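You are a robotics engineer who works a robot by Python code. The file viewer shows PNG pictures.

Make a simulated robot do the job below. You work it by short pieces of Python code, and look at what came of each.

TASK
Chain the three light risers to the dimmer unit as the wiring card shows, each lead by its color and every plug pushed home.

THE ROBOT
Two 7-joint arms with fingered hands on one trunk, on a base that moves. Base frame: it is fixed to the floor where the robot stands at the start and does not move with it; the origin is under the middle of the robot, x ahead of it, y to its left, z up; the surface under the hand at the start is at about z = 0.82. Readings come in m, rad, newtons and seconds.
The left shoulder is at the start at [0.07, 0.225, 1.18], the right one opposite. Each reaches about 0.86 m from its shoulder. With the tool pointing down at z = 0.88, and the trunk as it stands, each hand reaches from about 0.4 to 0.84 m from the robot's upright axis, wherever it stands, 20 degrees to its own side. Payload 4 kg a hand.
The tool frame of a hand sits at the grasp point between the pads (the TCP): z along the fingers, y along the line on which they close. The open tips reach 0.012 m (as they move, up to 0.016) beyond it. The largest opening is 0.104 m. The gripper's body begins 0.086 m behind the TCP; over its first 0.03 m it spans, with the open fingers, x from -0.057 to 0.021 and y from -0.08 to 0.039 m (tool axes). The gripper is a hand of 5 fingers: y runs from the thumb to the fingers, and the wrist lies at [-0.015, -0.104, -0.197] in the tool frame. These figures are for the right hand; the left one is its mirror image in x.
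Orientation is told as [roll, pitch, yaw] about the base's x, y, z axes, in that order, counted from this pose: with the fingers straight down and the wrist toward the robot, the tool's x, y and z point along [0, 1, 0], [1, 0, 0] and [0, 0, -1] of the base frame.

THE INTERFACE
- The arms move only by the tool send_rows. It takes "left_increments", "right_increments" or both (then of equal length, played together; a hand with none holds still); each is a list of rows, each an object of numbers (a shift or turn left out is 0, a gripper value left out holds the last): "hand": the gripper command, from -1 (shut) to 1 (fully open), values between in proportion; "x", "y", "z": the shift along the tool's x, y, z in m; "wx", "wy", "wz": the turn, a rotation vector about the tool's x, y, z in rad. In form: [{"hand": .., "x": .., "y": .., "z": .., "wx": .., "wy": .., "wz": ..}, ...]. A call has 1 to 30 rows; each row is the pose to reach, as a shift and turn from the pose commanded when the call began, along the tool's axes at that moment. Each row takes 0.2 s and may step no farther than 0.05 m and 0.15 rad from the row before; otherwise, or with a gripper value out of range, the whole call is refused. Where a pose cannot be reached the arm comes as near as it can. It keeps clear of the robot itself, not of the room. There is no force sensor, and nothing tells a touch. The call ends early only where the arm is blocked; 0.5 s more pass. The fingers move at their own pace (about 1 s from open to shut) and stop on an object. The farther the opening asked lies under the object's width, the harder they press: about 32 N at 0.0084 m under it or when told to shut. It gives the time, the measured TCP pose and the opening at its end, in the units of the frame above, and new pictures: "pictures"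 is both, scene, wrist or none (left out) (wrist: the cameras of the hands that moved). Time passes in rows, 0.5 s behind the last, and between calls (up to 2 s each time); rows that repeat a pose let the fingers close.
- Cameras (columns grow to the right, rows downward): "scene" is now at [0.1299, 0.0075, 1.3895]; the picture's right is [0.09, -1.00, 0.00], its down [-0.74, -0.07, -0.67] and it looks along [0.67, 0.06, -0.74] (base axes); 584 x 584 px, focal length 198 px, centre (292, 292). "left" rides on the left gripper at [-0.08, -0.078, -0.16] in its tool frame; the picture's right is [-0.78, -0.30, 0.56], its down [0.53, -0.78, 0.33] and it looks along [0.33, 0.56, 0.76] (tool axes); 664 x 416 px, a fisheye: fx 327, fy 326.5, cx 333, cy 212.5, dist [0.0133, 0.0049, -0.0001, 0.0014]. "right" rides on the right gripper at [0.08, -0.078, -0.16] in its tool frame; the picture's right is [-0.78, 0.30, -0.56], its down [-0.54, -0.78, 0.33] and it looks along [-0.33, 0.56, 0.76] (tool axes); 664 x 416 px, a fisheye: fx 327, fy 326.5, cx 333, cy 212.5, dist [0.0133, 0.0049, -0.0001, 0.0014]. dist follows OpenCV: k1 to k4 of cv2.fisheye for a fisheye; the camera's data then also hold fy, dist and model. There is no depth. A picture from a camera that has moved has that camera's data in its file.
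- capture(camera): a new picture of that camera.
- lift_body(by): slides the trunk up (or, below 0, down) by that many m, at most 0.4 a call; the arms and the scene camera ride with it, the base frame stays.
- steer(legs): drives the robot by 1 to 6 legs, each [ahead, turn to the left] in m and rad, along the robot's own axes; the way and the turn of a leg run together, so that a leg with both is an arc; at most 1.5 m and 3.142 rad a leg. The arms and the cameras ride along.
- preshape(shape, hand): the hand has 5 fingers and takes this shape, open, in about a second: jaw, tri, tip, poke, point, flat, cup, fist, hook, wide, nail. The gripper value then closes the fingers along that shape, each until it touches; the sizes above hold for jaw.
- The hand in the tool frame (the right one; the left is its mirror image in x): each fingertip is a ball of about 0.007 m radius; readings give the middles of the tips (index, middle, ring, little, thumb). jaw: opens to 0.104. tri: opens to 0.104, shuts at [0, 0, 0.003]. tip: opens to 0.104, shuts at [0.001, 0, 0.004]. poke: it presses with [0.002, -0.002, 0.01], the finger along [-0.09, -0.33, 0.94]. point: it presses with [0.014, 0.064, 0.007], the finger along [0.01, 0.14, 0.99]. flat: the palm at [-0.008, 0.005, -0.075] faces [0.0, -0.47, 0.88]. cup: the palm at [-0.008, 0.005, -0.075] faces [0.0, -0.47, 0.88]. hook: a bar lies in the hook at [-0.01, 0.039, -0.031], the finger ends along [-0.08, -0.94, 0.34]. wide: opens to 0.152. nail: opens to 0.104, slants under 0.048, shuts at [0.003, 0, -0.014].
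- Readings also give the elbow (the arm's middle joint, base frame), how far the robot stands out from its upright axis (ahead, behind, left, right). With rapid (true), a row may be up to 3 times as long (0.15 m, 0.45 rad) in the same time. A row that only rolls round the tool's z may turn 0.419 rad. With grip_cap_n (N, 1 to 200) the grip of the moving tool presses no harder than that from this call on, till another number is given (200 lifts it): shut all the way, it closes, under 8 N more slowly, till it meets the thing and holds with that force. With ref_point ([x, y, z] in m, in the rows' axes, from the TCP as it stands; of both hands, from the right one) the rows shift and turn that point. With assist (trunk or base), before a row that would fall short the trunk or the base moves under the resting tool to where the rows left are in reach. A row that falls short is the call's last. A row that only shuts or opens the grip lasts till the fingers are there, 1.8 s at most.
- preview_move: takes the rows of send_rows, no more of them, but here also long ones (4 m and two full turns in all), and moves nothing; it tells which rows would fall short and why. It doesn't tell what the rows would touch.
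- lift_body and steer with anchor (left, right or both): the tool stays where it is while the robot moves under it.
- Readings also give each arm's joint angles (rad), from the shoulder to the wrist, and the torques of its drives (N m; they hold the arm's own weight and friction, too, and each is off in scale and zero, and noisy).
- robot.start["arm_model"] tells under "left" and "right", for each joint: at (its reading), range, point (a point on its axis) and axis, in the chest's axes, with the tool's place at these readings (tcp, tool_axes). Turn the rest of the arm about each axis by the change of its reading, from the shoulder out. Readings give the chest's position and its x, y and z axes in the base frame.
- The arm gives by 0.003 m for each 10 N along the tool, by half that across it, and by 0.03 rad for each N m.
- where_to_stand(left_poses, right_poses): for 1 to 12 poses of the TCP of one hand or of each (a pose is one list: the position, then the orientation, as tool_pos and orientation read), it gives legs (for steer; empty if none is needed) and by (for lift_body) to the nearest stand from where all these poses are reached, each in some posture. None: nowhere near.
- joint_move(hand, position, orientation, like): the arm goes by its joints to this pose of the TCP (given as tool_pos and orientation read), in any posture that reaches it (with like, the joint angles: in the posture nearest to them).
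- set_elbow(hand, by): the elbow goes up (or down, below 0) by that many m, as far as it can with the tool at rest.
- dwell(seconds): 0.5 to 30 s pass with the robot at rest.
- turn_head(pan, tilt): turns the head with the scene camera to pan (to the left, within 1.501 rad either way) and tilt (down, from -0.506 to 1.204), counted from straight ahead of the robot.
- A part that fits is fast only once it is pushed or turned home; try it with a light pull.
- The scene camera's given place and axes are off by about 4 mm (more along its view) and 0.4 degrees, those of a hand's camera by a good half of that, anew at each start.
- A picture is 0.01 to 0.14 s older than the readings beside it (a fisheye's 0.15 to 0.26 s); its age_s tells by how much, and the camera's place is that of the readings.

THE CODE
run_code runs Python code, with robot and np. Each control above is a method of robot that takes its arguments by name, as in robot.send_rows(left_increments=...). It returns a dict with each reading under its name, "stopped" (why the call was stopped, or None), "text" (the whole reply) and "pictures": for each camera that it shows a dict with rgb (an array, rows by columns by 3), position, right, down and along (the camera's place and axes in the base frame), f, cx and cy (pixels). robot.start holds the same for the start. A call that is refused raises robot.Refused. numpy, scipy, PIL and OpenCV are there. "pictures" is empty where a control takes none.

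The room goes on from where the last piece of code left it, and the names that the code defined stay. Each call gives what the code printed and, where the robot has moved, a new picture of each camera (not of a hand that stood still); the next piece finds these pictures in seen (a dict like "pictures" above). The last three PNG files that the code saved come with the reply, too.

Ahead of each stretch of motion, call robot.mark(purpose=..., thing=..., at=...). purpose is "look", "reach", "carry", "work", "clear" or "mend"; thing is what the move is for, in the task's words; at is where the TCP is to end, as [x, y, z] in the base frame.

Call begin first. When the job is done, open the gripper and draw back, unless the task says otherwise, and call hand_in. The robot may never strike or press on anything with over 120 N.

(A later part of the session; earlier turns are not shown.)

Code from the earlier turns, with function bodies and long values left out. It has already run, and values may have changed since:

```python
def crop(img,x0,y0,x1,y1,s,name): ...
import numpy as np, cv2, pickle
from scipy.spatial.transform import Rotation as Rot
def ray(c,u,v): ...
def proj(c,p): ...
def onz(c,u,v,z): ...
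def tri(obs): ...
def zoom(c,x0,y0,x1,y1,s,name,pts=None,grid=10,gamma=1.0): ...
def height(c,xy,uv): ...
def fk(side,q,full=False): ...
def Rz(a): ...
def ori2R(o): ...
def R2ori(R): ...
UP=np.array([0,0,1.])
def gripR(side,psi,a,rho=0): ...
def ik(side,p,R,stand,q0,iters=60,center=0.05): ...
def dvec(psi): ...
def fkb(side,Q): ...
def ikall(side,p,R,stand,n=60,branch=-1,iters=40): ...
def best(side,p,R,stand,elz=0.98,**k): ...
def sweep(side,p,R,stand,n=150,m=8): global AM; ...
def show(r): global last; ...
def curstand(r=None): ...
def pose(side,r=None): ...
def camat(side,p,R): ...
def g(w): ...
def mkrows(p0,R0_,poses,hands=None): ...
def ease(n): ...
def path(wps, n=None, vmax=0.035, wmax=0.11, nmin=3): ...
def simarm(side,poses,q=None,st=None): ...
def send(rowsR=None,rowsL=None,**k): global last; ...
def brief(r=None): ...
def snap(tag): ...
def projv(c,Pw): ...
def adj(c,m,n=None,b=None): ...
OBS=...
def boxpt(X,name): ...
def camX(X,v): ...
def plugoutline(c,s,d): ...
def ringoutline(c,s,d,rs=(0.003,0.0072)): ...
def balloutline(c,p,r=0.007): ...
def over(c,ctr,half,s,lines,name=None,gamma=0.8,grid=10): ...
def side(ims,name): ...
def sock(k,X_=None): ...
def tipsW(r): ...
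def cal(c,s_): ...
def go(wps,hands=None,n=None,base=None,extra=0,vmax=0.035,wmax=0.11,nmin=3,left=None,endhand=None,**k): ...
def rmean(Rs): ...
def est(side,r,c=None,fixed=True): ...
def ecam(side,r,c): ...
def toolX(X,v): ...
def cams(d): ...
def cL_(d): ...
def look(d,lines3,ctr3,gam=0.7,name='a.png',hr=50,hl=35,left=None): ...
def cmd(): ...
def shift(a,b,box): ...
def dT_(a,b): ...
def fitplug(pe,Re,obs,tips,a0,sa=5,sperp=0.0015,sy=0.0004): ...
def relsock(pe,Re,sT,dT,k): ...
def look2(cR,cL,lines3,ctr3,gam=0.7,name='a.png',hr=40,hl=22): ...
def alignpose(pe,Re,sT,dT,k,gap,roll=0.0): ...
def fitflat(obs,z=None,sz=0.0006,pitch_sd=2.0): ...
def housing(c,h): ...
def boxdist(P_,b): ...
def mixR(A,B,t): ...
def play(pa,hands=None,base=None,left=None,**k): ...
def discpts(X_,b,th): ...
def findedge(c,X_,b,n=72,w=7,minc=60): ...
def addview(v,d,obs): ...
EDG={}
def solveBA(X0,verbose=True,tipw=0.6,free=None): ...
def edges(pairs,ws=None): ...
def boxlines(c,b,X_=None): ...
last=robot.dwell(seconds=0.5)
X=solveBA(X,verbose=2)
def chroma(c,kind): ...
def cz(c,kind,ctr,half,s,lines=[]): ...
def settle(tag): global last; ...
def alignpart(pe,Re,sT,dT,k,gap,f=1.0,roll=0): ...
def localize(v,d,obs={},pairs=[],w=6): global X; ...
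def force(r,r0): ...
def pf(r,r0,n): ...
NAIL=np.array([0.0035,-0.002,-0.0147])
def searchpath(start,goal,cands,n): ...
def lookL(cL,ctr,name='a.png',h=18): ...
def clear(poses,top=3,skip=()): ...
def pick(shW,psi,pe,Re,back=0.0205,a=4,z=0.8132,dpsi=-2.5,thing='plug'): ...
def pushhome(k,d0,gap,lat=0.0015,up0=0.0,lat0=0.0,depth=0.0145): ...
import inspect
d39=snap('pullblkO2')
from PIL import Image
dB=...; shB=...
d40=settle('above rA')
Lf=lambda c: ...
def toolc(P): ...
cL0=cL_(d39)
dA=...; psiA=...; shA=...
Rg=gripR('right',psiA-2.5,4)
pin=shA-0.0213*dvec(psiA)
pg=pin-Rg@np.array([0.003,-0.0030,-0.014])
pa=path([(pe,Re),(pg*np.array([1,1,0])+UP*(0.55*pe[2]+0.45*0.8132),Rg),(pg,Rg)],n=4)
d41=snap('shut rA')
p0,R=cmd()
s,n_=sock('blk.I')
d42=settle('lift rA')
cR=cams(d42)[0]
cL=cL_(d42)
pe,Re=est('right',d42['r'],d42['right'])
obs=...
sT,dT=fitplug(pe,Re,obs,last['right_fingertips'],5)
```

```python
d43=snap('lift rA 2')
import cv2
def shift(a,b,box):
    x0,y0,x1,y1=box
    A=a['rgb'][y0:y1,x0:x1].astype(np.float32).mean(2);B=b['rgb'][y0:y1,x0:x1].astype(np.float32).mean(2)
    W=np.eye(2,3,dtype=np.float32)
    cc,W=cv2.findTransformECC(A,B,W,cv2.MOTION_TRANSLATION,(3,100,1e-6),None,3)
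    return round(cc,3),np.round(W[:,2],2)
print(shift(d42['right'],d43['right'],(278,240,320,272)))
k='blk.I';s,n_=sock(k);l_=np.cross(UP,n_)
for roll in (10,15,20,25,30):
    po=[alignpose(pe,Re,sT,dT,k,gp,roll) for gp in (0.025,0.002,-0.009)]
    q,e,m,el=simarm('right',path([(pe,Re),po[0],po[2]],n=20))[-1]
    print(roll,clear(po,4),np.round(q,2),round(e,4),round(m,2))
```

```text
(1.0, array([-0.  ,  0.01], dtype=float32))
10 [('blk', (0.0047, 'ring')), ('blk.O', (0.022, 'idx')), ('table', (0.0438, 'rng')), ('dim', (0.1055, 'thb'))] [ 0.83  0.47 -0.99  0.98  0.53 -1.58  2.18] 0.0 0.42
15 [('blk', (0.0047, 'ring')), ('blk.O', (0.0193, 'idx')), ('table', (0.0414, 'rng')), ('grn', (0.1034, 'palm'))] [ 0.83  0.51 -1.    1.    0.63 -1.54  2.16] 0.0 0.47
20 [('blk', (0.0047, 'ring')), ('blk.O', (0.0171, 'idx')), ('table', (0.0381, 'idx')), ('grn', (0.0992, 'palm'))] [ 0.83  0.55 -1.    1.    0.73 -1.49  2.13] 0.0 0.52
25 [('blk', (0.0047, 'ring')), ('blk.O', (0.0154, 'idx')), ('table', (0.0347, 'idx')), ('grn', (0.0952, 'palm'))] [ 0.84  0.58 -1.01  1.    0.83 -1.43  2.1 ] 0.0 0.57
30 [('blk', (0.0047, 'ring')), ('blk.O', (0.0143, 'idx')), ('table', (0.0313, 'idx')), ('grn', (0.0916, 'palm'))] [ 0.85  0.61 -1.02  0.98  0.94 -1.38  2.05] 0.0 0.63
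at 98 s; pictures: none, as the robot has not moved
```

```python
sT,dT=fitplug(pe,Re,obs,last['right_fingertips'],4.5,1.5,0.003)
goal=alignpose(pe,Re,sT,dT,k,0.022,20)
print(goal[0],R2ori(goal[1]),clear([goal,alignpose(pe,Re,sT,dT,k,-0.009,20)],4))
cands=[]
for dz in (0.0,0.01,0.025):
  for t in (0.2,0.35,0.5):
    for bx in (0.025,0.04):
      for t2 in (0.85,0.95,1.0):
        w1=(pe+np.array([0.025,0,0.025+dz]),mixR(Re,goal[1],t))
        w2=(goal[0]-bx*n_+(0.006+dz)*UP,mixR(Re,goal[1],t2))
        cands.append([w1,w2])
pa=searchpath((pe,Re),goal,cands,19)
print(clear(pa,6))
for (q,e,m,el),(p,R) in list(zip(simarm('right',pa),pa))[::2]: print(np.round(p,3),np.round(q,2),round(e,4),round(m,2),np.round(el,2),clear([(p,R)],1))
```

```text
shoulder [ 0.0249 -0.0044 -0.0098] pitch,yaw [ 3.3134 -5.5469] sd [0.35 0.28 0.57] [1.2 0.9] res [ 0.5 -0.5  0.5 -0.3  1.1 -0.1  1.7  1.2  1.  -0.1 -0.2  1.1 -0.8] grip behind 0.022 off [-0.0002 -0.0001  0.0032]
[ 0.8977 -0.1436  0.8499] [ 0.0217  0.3563 -1.491 ] [('blk', (0.0054, 'ring')), ('blk.O', (0.0173, 'idx')), ('table', (0.0386, 'idx')), ('grn', (0.1005, 'palm'))]
('blk', (0.016, 'cam')) [array([ 0.8443, -0.1455,  0.8539]), array([ 0.8732, -0.1481,  0.8559])]
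[('blk', (0.016, 'cam')), ('blk.O', (0.0203, 'idx')), ('table', (0.0311, 'rng')), ('grn', (0.0748, 'wrist2')), ('dim', (0.1103, 'thb2')), ('wht', (0.1236, 'palm'))]
[ 0.823 -0.145  0.833] [ 0.65  1.05 -1.38  1.69  0.31 -0.63  1.3 ] 0.0 0.82 [ 0.57 -0.41  1.2 ] [('table', (0.0311, 'rng'))]
[ 0.835 -0.145  0.846] [ 0.67  1.04 -1.34  1.7   0.37 -0.74  1.37] 0.0 0.81 [ 0.58 -0.4   1.2 ] [('table', (0.0429, 'rng'))]
[ 0.845 -0.145  0.854] [ 0.68  1.   -1.3   1.69  0.42 -0.88  1.48] 0.0 0.82 [ 0.58 -0.4   1.19] [('table', (0.0491, 'rng'))]
[ 0.851 -0.146  0.855] [ 0.68  0.96 -1.25  1.67  0.46 -1.02  1.62] 0.0 0.85 [ 0.59 -0.39  1.18] [('table', (0.0479, 'rng'))]
[ 0.854 -0.146  0.855] [ 0.68  0.91 -1.2   1.63  0.51 -1.17  1.78] 0.0 0.84 [ 0.59 -0.37  1.17] [('table', (0.0468, 'rng'))]
[ 0.856 -0.147  0.856] [ 0.68  0.85 -1.15  1.58  0.57 -1.3   1.93] 0.0 0.71 [ 0.6  -0.36  1.16] [('blk.O', (0.0456, 'idx'))]
[ 0.86  -0.148  0.856] [ 0.69  0.8  -1.1   1.52  0.64 -1.41  2.07] 0.0 0.6 [ 0.61 -0.35  1.16] [('blk.O', (0.0427, 'idx'))]
[ 0.865 -0.148  0.856] [ 0.7   0.75 -1.06  1.44  0.7  -1.49  2.19] 0.0 0.52 [ 0.61 -0.33  1.15] [('blk', (0.0278, 'cam'))]
[ 0.872 -0.148  0.856] [ 0.72  0.71 -1.02  1.35  0.74 -1.54  2.27] 0.0 0.47 [ 0.62 -0.32  1.15] [('blk', (0.0224, 'cam'))]
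[ 0.898 -0.144  0.85 ] [ 0.78  0.64 -1.03  1.19  0.75 -1.51  2.23] 0.0 0.49 [ 0.63 -0.3   1.15] [('blk', (0.016, 'cam'))]
at 98 s; pictures: none, as the robot has not moved
```

```python
robot.mark(purpose='carry',thing='red plug to black riser IN',at=[float(x) for x in goal[0]])
play(pa,base=(pe,Re))
d44=settle('pre bI')
cR=cams(d44)[0];cL=cL_(d44)
pe,Re=est('right',d44['r'],d44['right'])
relsock(pe,Re,sT,dT,k)
ctr=projv(cL,s-0.02*n_)[0]
lookL(cL,ctr,h=24)
Image.fromarray(d44['left']['rgb']).resize((1328,832),Image.LANCZOS).save('b.png')
```

```text
rows 19 err mm [ 0.4  1.5 -0.6] mrad [-1.8  6.1 11.3]
t 102.4 stop None p [0.8981, -0.1421, 0.8493] o [0.015, 0.355, -1.482] w 0.0034
  q [0.775, 0.63, -1.019, 1.183, 0.742, -1.517, 2.21] tau [15.03, 6.32, 4.37, 3.16, -0.31, -0.22, 0.05] el [0.6321, -0.2939, 1.1448] chest [0.2715, 0.0343, 1.3385]
  tips [0.0043, 0.0076, -0.0131] [0.0033, -0.0131, -0.0154]
tip rel socket: along -21.7 left 1.0 up -0.4 mm; yaw 0.6 pitch -0.2 deg
at 103 s; pictures: scene, right, a.png, b.png
```

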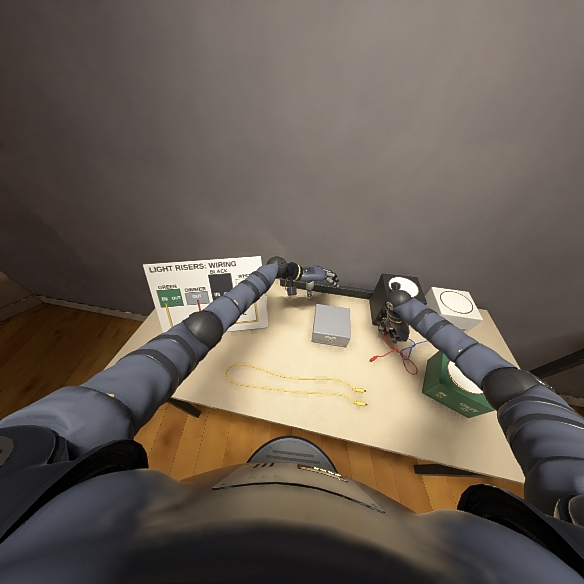

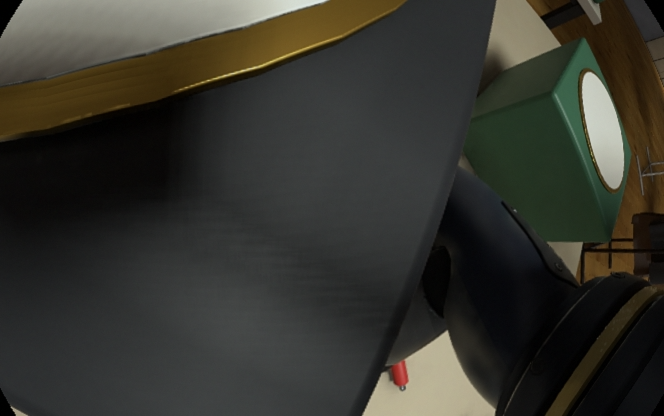

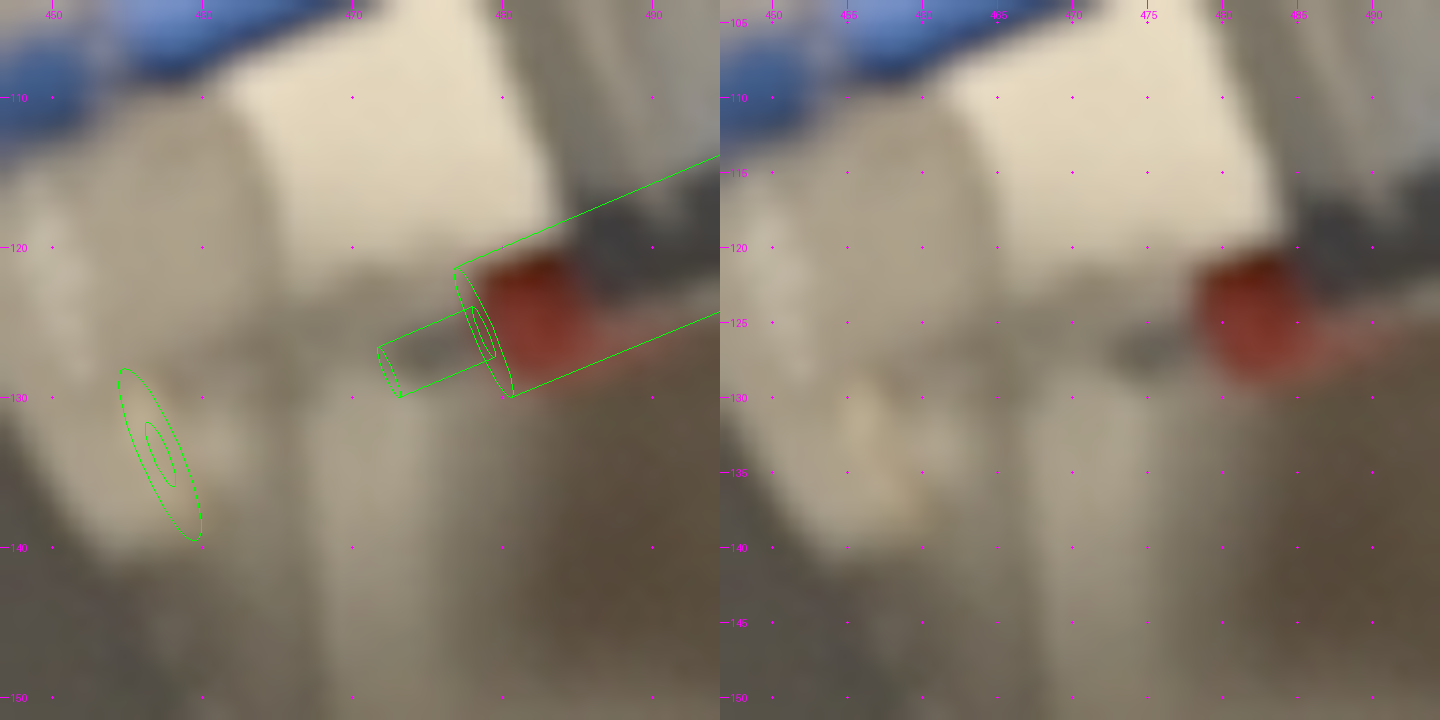

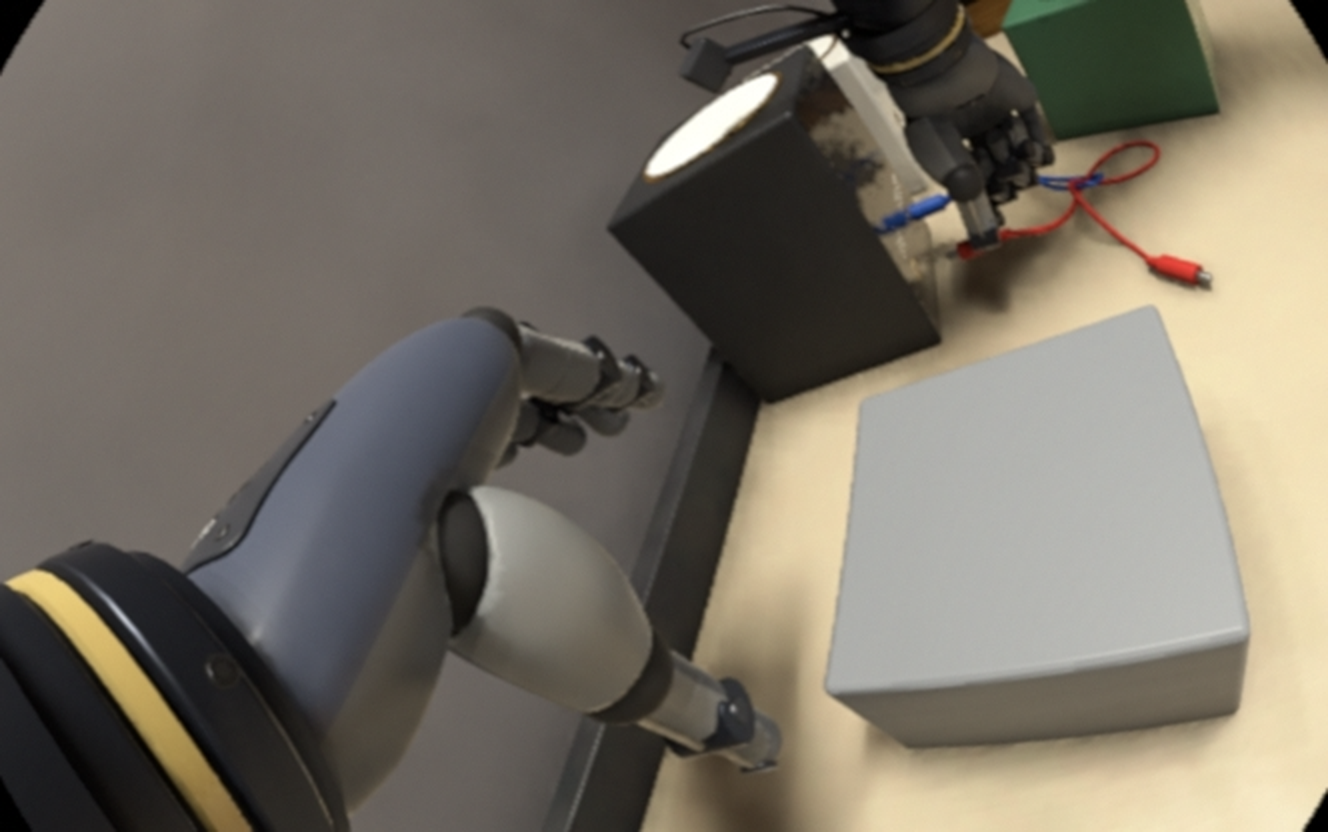

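```python
print([kk for kk in EDG.keys() if kk[0] in('R35','R36','R37')], {v:list(OBS[v]) for v in ('R35','R36')})
pe0,Re0=pe,Re
pe,Re=localize('R44',d44,{},['grn'])
print('shift',(pe-pe0)*1e3,Rot.from_matrix(Re@Re0.T).as_rotvec()*1e3)
relsock(pe,Re,sT,dT,k)
c=camX(X,'R44')
L=sum([boxlines(c,X,b) if 'X' in inspect.signature(boxlines).parameters else boxlines(c,b) for b in ('grn','blk')],[])
side([over(c,(560,140),110,4,L,gamma=0.8)],'b.png')
lookL(cL,ctr,h=24)
```

```text
[('R35', 'grn'), ('R36', 'grn'), ('R37', 'grn')] {'R35': [], 'R36': []}
nR44 [-0.0006  0.0002  0.0002 -0.      0.0001 -0.0003] +- [0.6 0.5 0.4 0.8 0.9 0.9]
R44grn {'rms': (0.16, 72.0)}
cost 1.0759378827296122 78
shift [-0.6302  0.2463  0.2162] [-0.0051  0.1369 -0.3471]
tip rel socket: along -22.2 left 1.4 up -0.2 mm; yaw 0.6 pitch -0.2 deg
at 103 s; pictures: b.png, a.png
```

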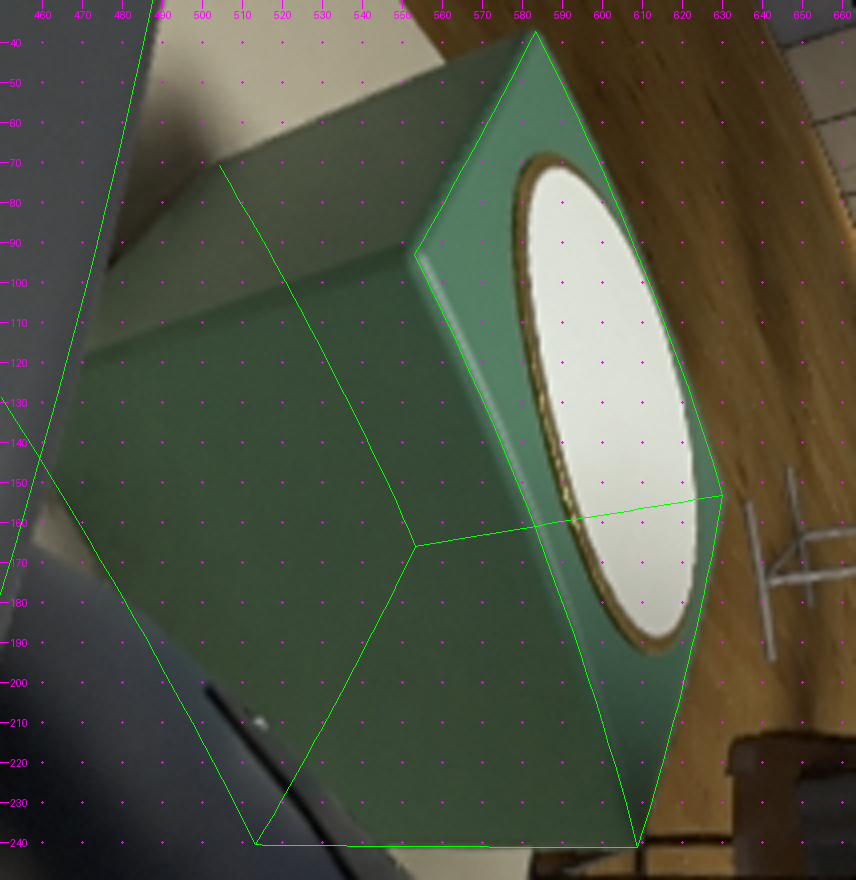

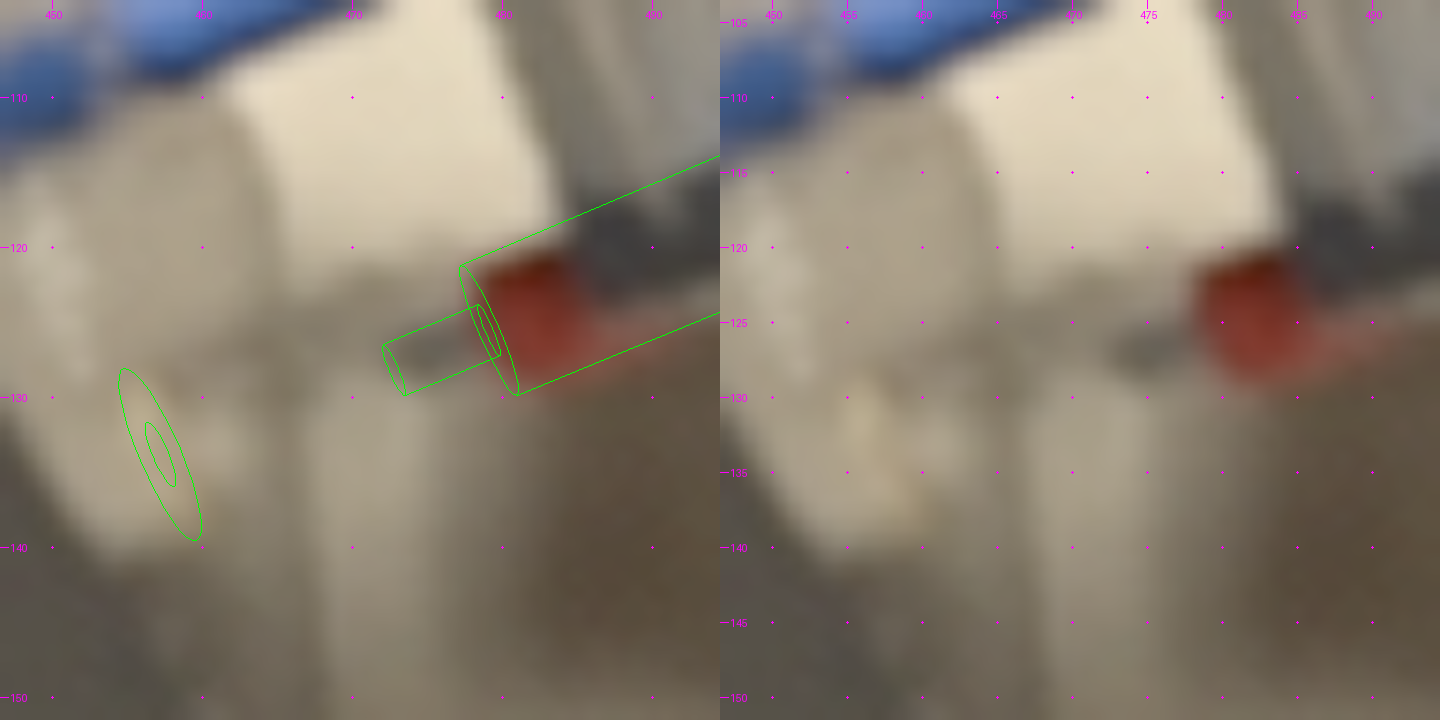

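```python
goal=alignpose(pe,Re,sT,dT,k,0.002,0)
robot.mark(purpose='carry',thing='red plug to black riser IN',at=[float(x) for x in goal[0]])
play(path([(pe,Re),goal],n=4),base=(pe,Re))
d45=settle('mouth bI')
cR=cams(d45)[0];cL=cL_(d45)
pe,Re=localize('R45',d45,{},['grn'])
relsock(pe,Re,sT,dT,k)
lookL(cL,projv(cL,s-0.008*n_)[0],h=18)
```

```text
rows 4 err mm [0.2 1.3 0.2] mrad [ 4.  -1.6 -4.8]
t 104.1 stop None p [0.9176, -0.1386, 0.8501] o [0.024, 0.358, -1.495] w 0.0037
  q [0.815, 0.578, -1.012, 1.07, 0.733, -1.492, 2.173] tau [16.12, 5.83, 4.3, 3.17, -0.44, -0.22, 0.06] el [0.6449, -0.2747, 1.149] chest [0.2727, 0.033, 1.338]
  tips [0.0043, 0.0076, -0.0131] [0.0033, -0.0131, -0.0154]
nR45 [-0.0002  0.0002  0.0003 -0.0001  0.0002 -0.0002] +- [0.5 0.5 0.4 0.9 0.9 0.9]
R45grn {'rms': (0.16, 72.0)}
cost 0.7618660770047729 78
tip rel socket: along -0.8 left 0.6 up 0.6 mm; yaw -0.3 pitch 0.2 deg
at 105 s; pictures: scene, right, a.png
```

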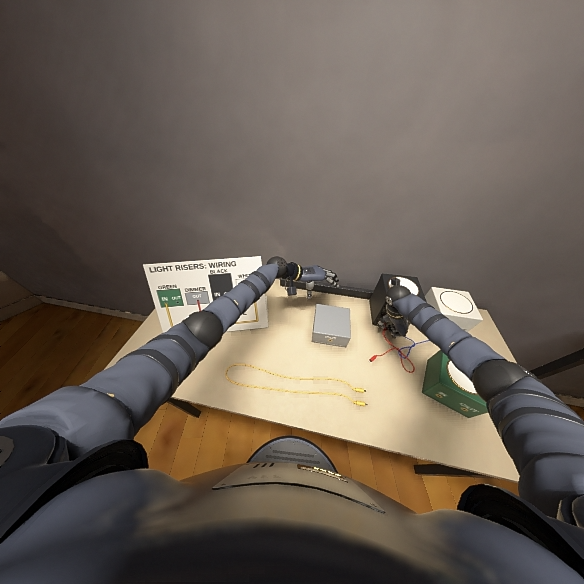

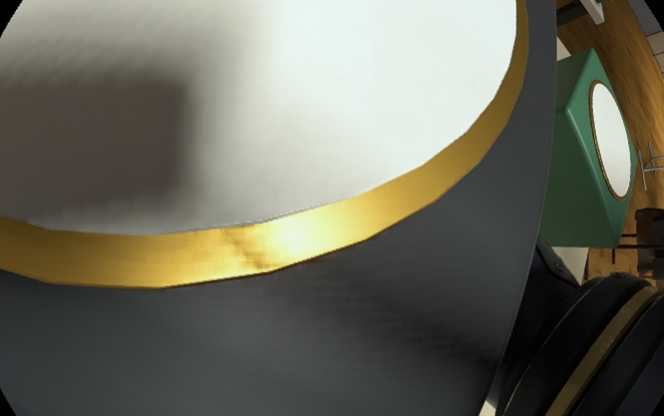

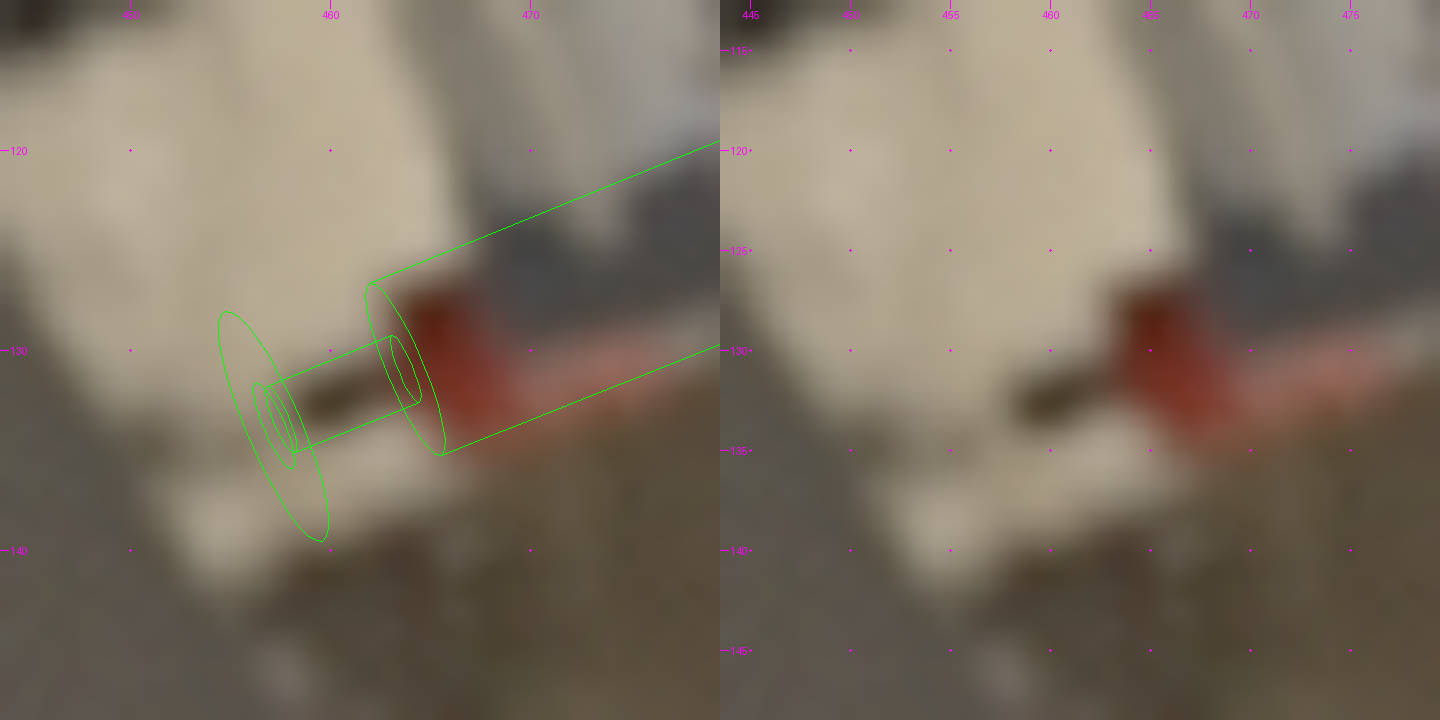

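```python
ok=pushhome(k,d45,0.0014,lat=0.0015,up0=-0.0003,lat0=-0.0004)
print(ok)
d46=snap('home bI');cL=cL_(d46)
pe,Re=est('right',d46['r'],d46['right'])
relsock(pe,Re,sT,dT,k)
lookL(cL,projv(cL,s-0.008*n_)[0],h=18)
```

```text
rows 4 err mm [0.2 0.6 0.9] mrad [ 3.1 -2.7 -4.2]
t 105.9 stop None p [0.9259, -0.1377, 0.8505] o [0.025, 0.357, -1.494] w 0.0035
  q [0.831, 0.557, -1.012, 1.026, 0.73, -1.482, 2.154] tau [16.17, 6.1, 4.02, 2.51, -0.69, -0.36, 0.09] el [0.6469, -0.2691, 1.1519] chest [0.2726, 0.0326, 1.3381]
  tips [0.0043, 0.0076, -0.0131] [0.0011, -0.0133, -0.016]
   >> force 0.8 (left -1.3 up 0.4)  depth 6.4 left -0.4 up 0.2
rows 4 err mm [-4.4 -1.9 -0.1] mrad [-0.9 -3.  -6.2]
t 107.2 stop None p [0.9285, -0.1379, 0.8502] o [0.025, 0.353, -1.496] w 0.003
  q [0.841, 0.539, -1.014, 0.99, 0.728, -1.477, 2.142] tau [21.12, 5.41, 5.35, 3.06, -1.44, 1.76, 0.32] el [0.6492, -0.261, 1.1495] chest [0.2697, 0.0333, 1.3373]
  tips [0.0034, 0.008, -0.0114] [0.0005, -0.0115, -0.016]
   >> force 11.6 (left -0.7 up -1.1)  depth 9.4 left -0.4 up -0.9
True
tip rel socket: along 9.4 left -0.3 up -0.5 mm; yaw -0.4 pitch 0.1 deg
at 107 s; pictures: scene, right, a.png
```

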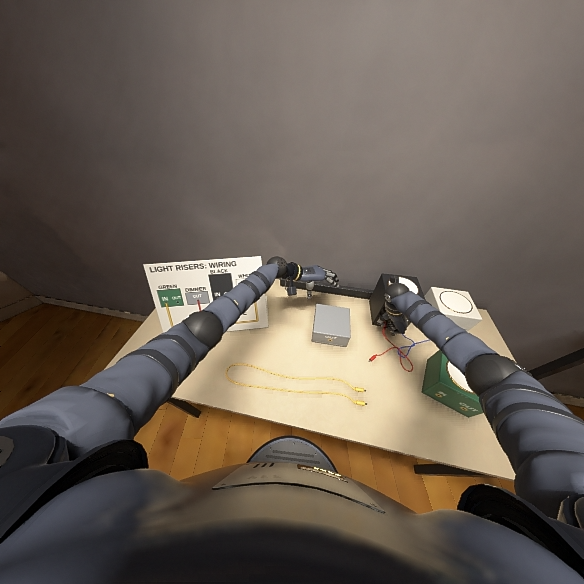

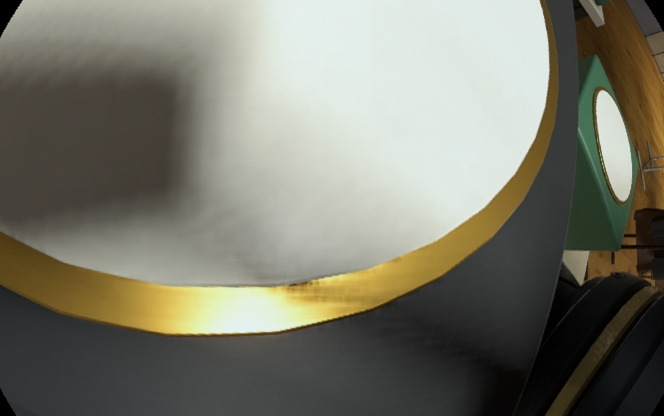

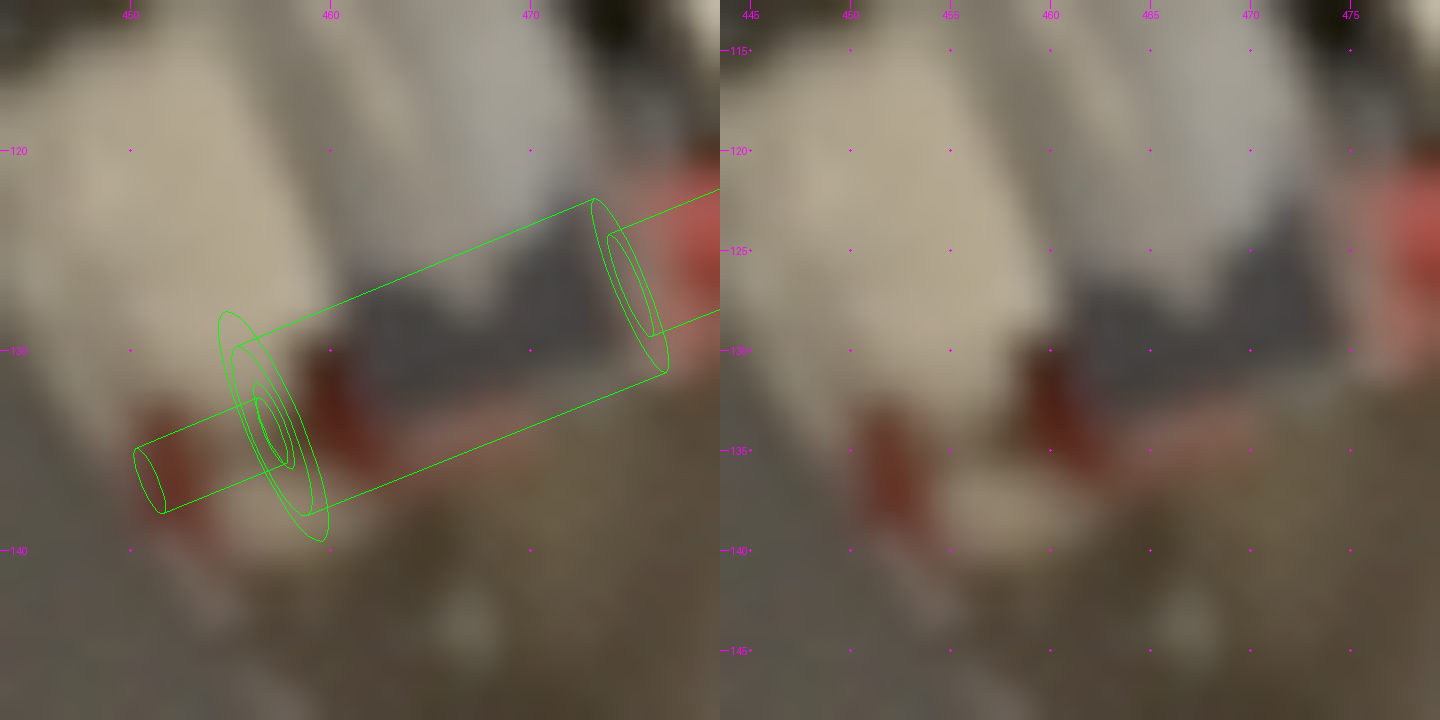

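```python
d47=snap('home bI 2');cL=cL_(d47)
c0=projv(cL,s-0.008*n_)[0]
sO,nO=sock('blk.O')
side([over(cL_(d45),c0,16,18,ringoutline(cL,s,n_,(0.003,0.008)),gamma=0.6,grid=5),over(cL,c0,16,18,ringoutline(cL,s,n_,(0.003,0.008)),gamma=0.6,grid=5),over(cL_(d44),projv(cL,sO-0.008*n_)[0],16,18,ringoutline(cL,sO,n_,(0.003,0.008)),gamma=0.6,grid=5)],'a.png')
print(projv(cL,np.array([s-t*n_ for t in (0,0.001,0.002,0.005,0.01)])))
```

```text
[[457.2092 133.7967]
 [457.8942 133.5133]
 [458.5801 133.2296]
 [460.6423 132.3771]
 [464.0949 130.9516]]
at 107 s; pictures: a.png
```

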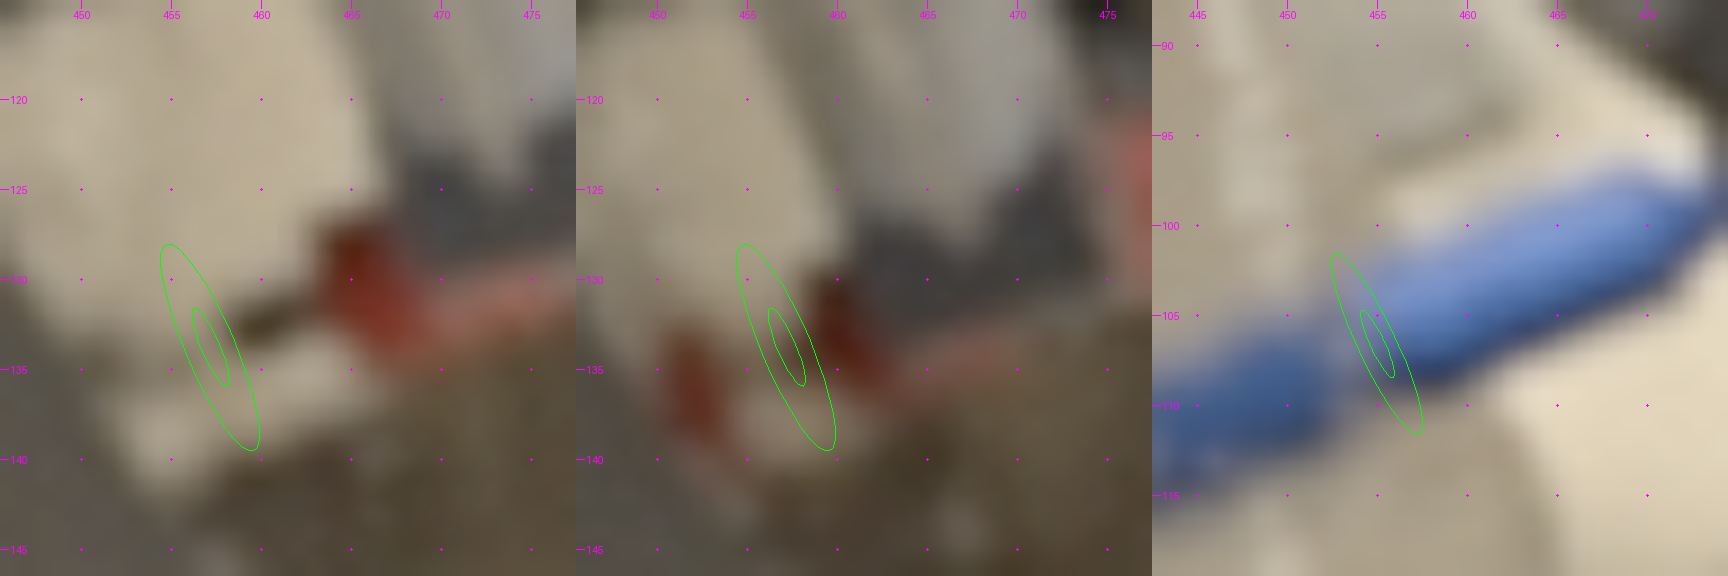

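```python
p0,R=cmd()
p1=p0+0.002*n_+0.0004*UP+0.0004*l_
play([(p0,R),(p0+0.6*(p1-p0),R),(p1,R)],grip_cap_n=25)
pf(last,d45['r'],n_)
d48=snap('home bI 3');cL=cL_(d48)
pe,Re=est('right',d48['r'],d48['right']);relsock(pe,Re,sT,dT,k)
side([over(cL_(d47),c0,16,22,ringoutline(cL,s,n_,(0.003,0.008)),gamma=0.6,grid=5),over(cL,c0,16,22,ringoutline(cL,s,n_,(0.003,0.008)),gamma=0.6,grid=5)],'a.png')
```

```text
rows 3 err mm [-2.4 -2.  -0.5] mrad [-0.9 -3.  -6.2]
t 108.1 stop None p [0.9323, -0.1372, 0.8502] o [0.025, 0.353, -1.496] w 0.0028
  q [0.848, 0.532, -1.014, 0.974, 0.726, -1.475, 2.135] tau [21.47, 5.02, 5.73, 3.23, -1.33, 1.59, 0.27] el [0.6543, -0.2608, 1.1511] chest [0.2701, 0.0333, 1.3373]
  tips [0.0044, 0.0084, -0.0131] [0.0024, -0.0119, -0.0151]
hand pushes: along 10.5 left -0.3 up 0.6 N [-1.3  1.5  0.9  1.2  0.2  0.2  0.3]
tip rel socket: along 13.3 left 0.0 up 0.2 mm; yaw -0.4 pitch 0.1 deg
at 108 s; pictures: scene, right, a.png
```

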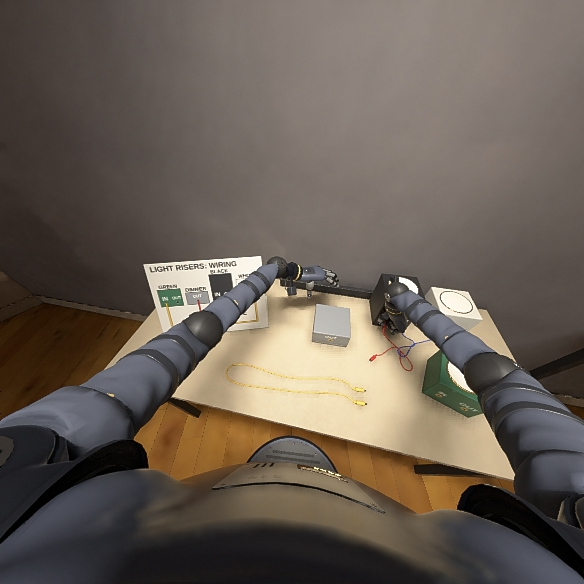

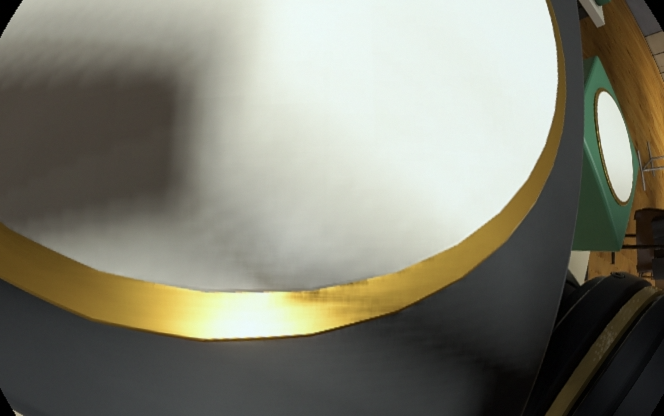

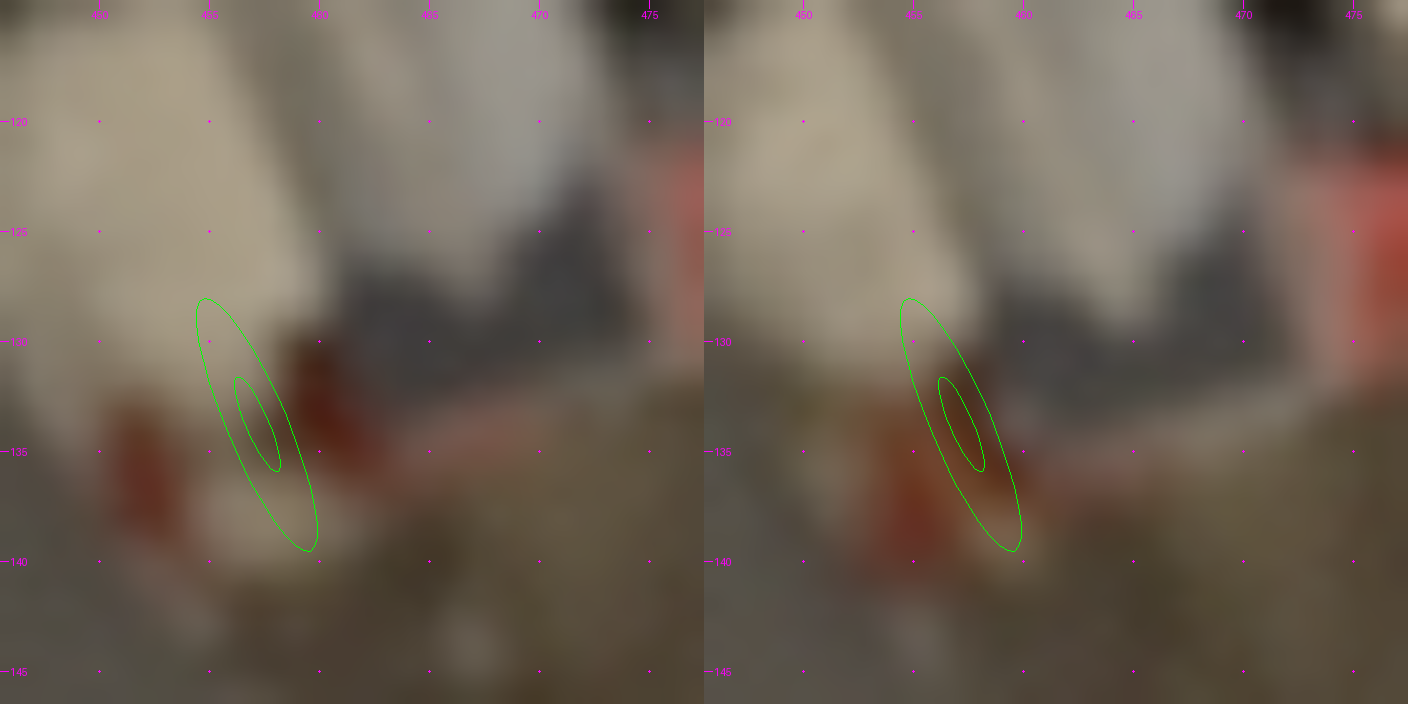

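```python
p0,R=cmd()
p1=p0-0.0072*n_-0.0017*l_-0.0008*UP
robot.mark(purpose='work',thing='light pull on red plug in black riser IN',at=[float(x) for x in p1])
play([(p0+(p1-p0)*t,R) for t in (0.4,0.8,1.0)])
pf(last,d45['r'],n_)
d49=snap('pull bI');cL=cL_(d49)
pe,Re=est('right',d49['r'],d49['right']);relsock(pe,Re,sT,dT,k)
side([over(cL_(d48),c0,16,22,ringoutline(cL,s,n_,(0.003,0.008)),gamma=0.6,grid=5),over(cL,c0,16,22,ringoutline(cL,s,n_,(0.003,0.008)),gamma=0.6,grid=5)],'a.png')
side([over(cL,(582,130),32,14,[],gamma=0.9,grid=5),over(cL,(550,105),60,7,[],gamma=0.9,grid=10)],'b.png')
```

```text
rows 3 err mm [2.2 0.4 1.2] mrad [ 3.5 -8.3 -4.3]
t 108.9 stop None p [0.9302, -0.1378, 0.8511] o [0.031, 0.357, -1.492] w 0.0028
  q [0.85, 0.553, -1.04, 1.005, 0.749, -1.466, 2.154] tau [14.91, 7.42, 3.92, 2.41, -0.34, -1.02, 0.04] el [0.651, -0.2671, 1.156] chest [0.2716, 0.0336, 1.3381]
  tips [0.0044, 0.0084, -0.0131] [0.0028, -0.0126, -0.0157]
hand pushes: along -2.9 left -1.4 up 1.6 N [-0.2 -0.   0.   0.3 -0.4  0.1 -0.9]
tip rel socket: along 10.6 left -0.5 up 1.3 mm; yaw -0.2 pitch 0.4 deg
at 109 s; pictures: scene, a.png, b.png
```

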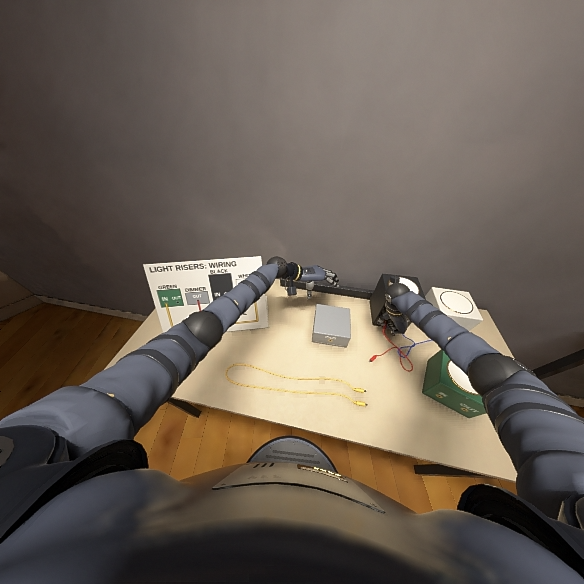

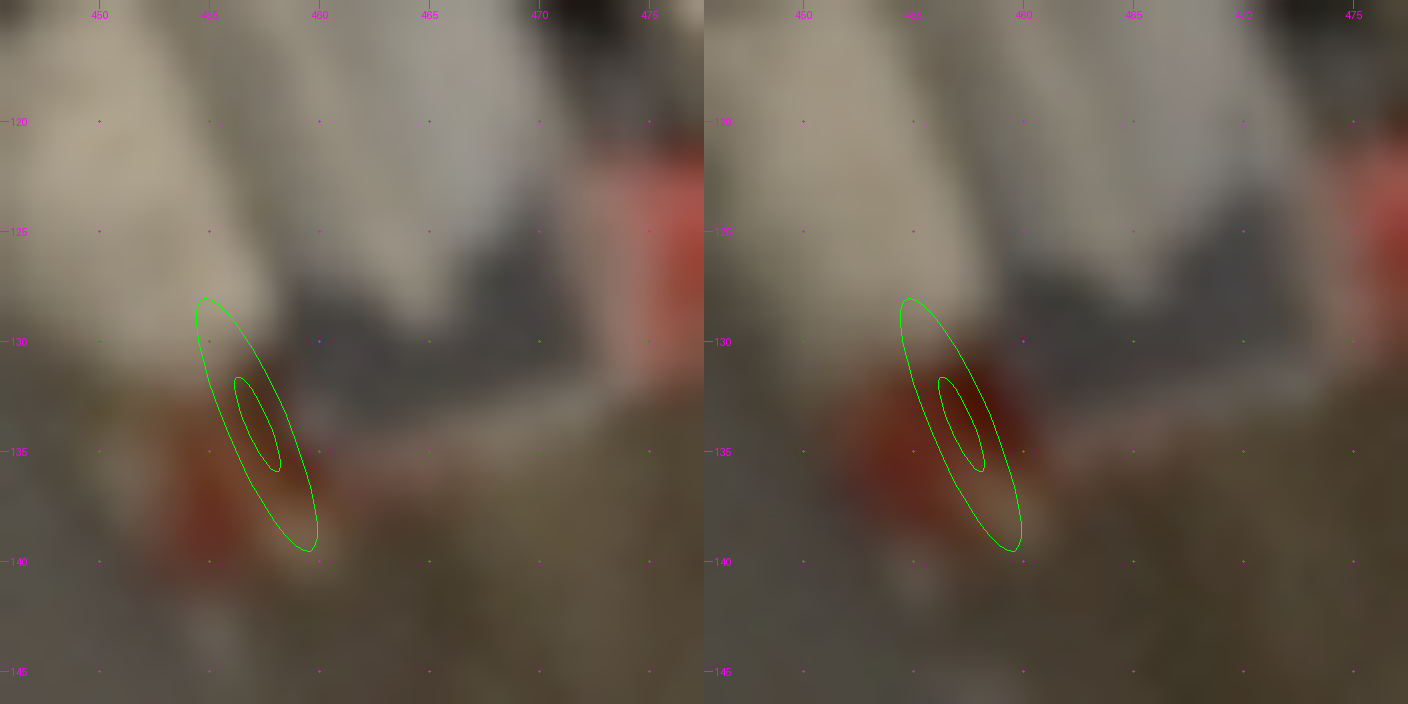

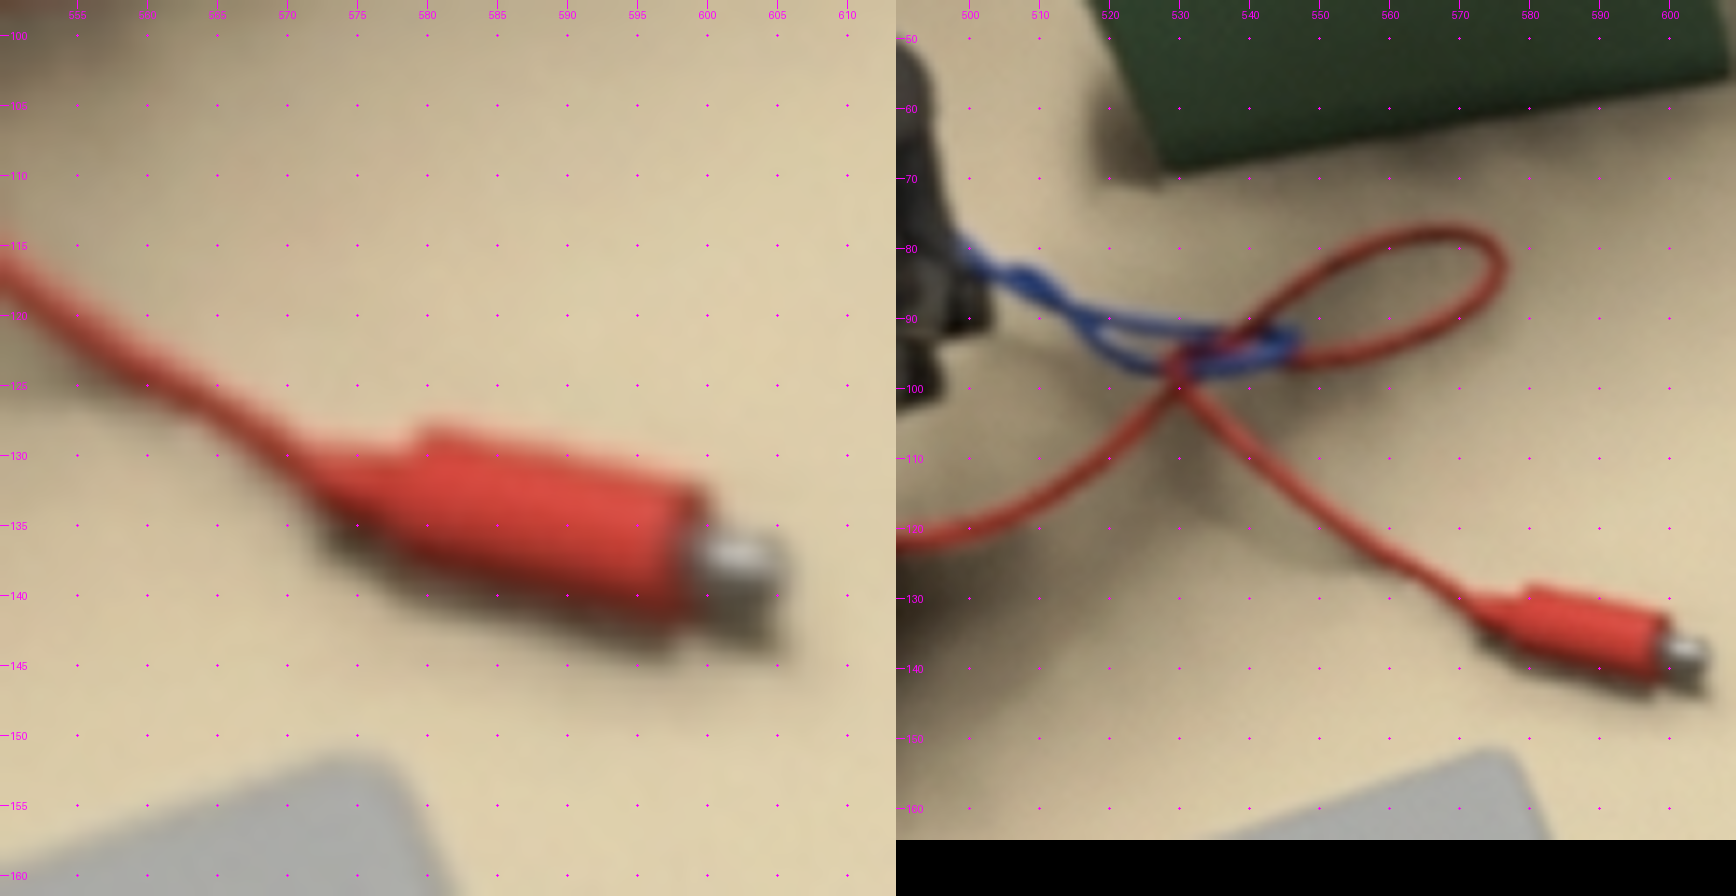

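```python
shB,psiB,dB=fitflat([(cL,'tip',(605,138.5),0.7),(cL,'front',(598.7,137.2),0.7),(cL,'rear',(579,133.2),0.8),(cL,'tail',(571.5,131.7),1.0)])
side([over(d40['right'],(435,365),48,8,[],gamma=0.7),over(d42['right'],(435,365),48,8,[],gamma=0.7)],'a.png')
cS=robot.capture(camera='scene')['pictures']['scene']
zoom(cS,360,315,450,385,14,'b.png',gamma=0.8)
side([over(cL,(535,95),22,18,[],gamma=0.7,grid=5),over(cL_(d44),(540,92),22,18,[],gamma=0.7,grid=5)],'c.png')
```

```text
shoulder [ 0.7816 -0.1064  0.8284] yaw,pitch [146.7703   0.3595] res [ 0.6  0.2 -0.5 -0.1 -0.2 -0.1  0.1 -0.  -0.   0.2]
at 109 s; pictures: a.png, b.png, c.png
```

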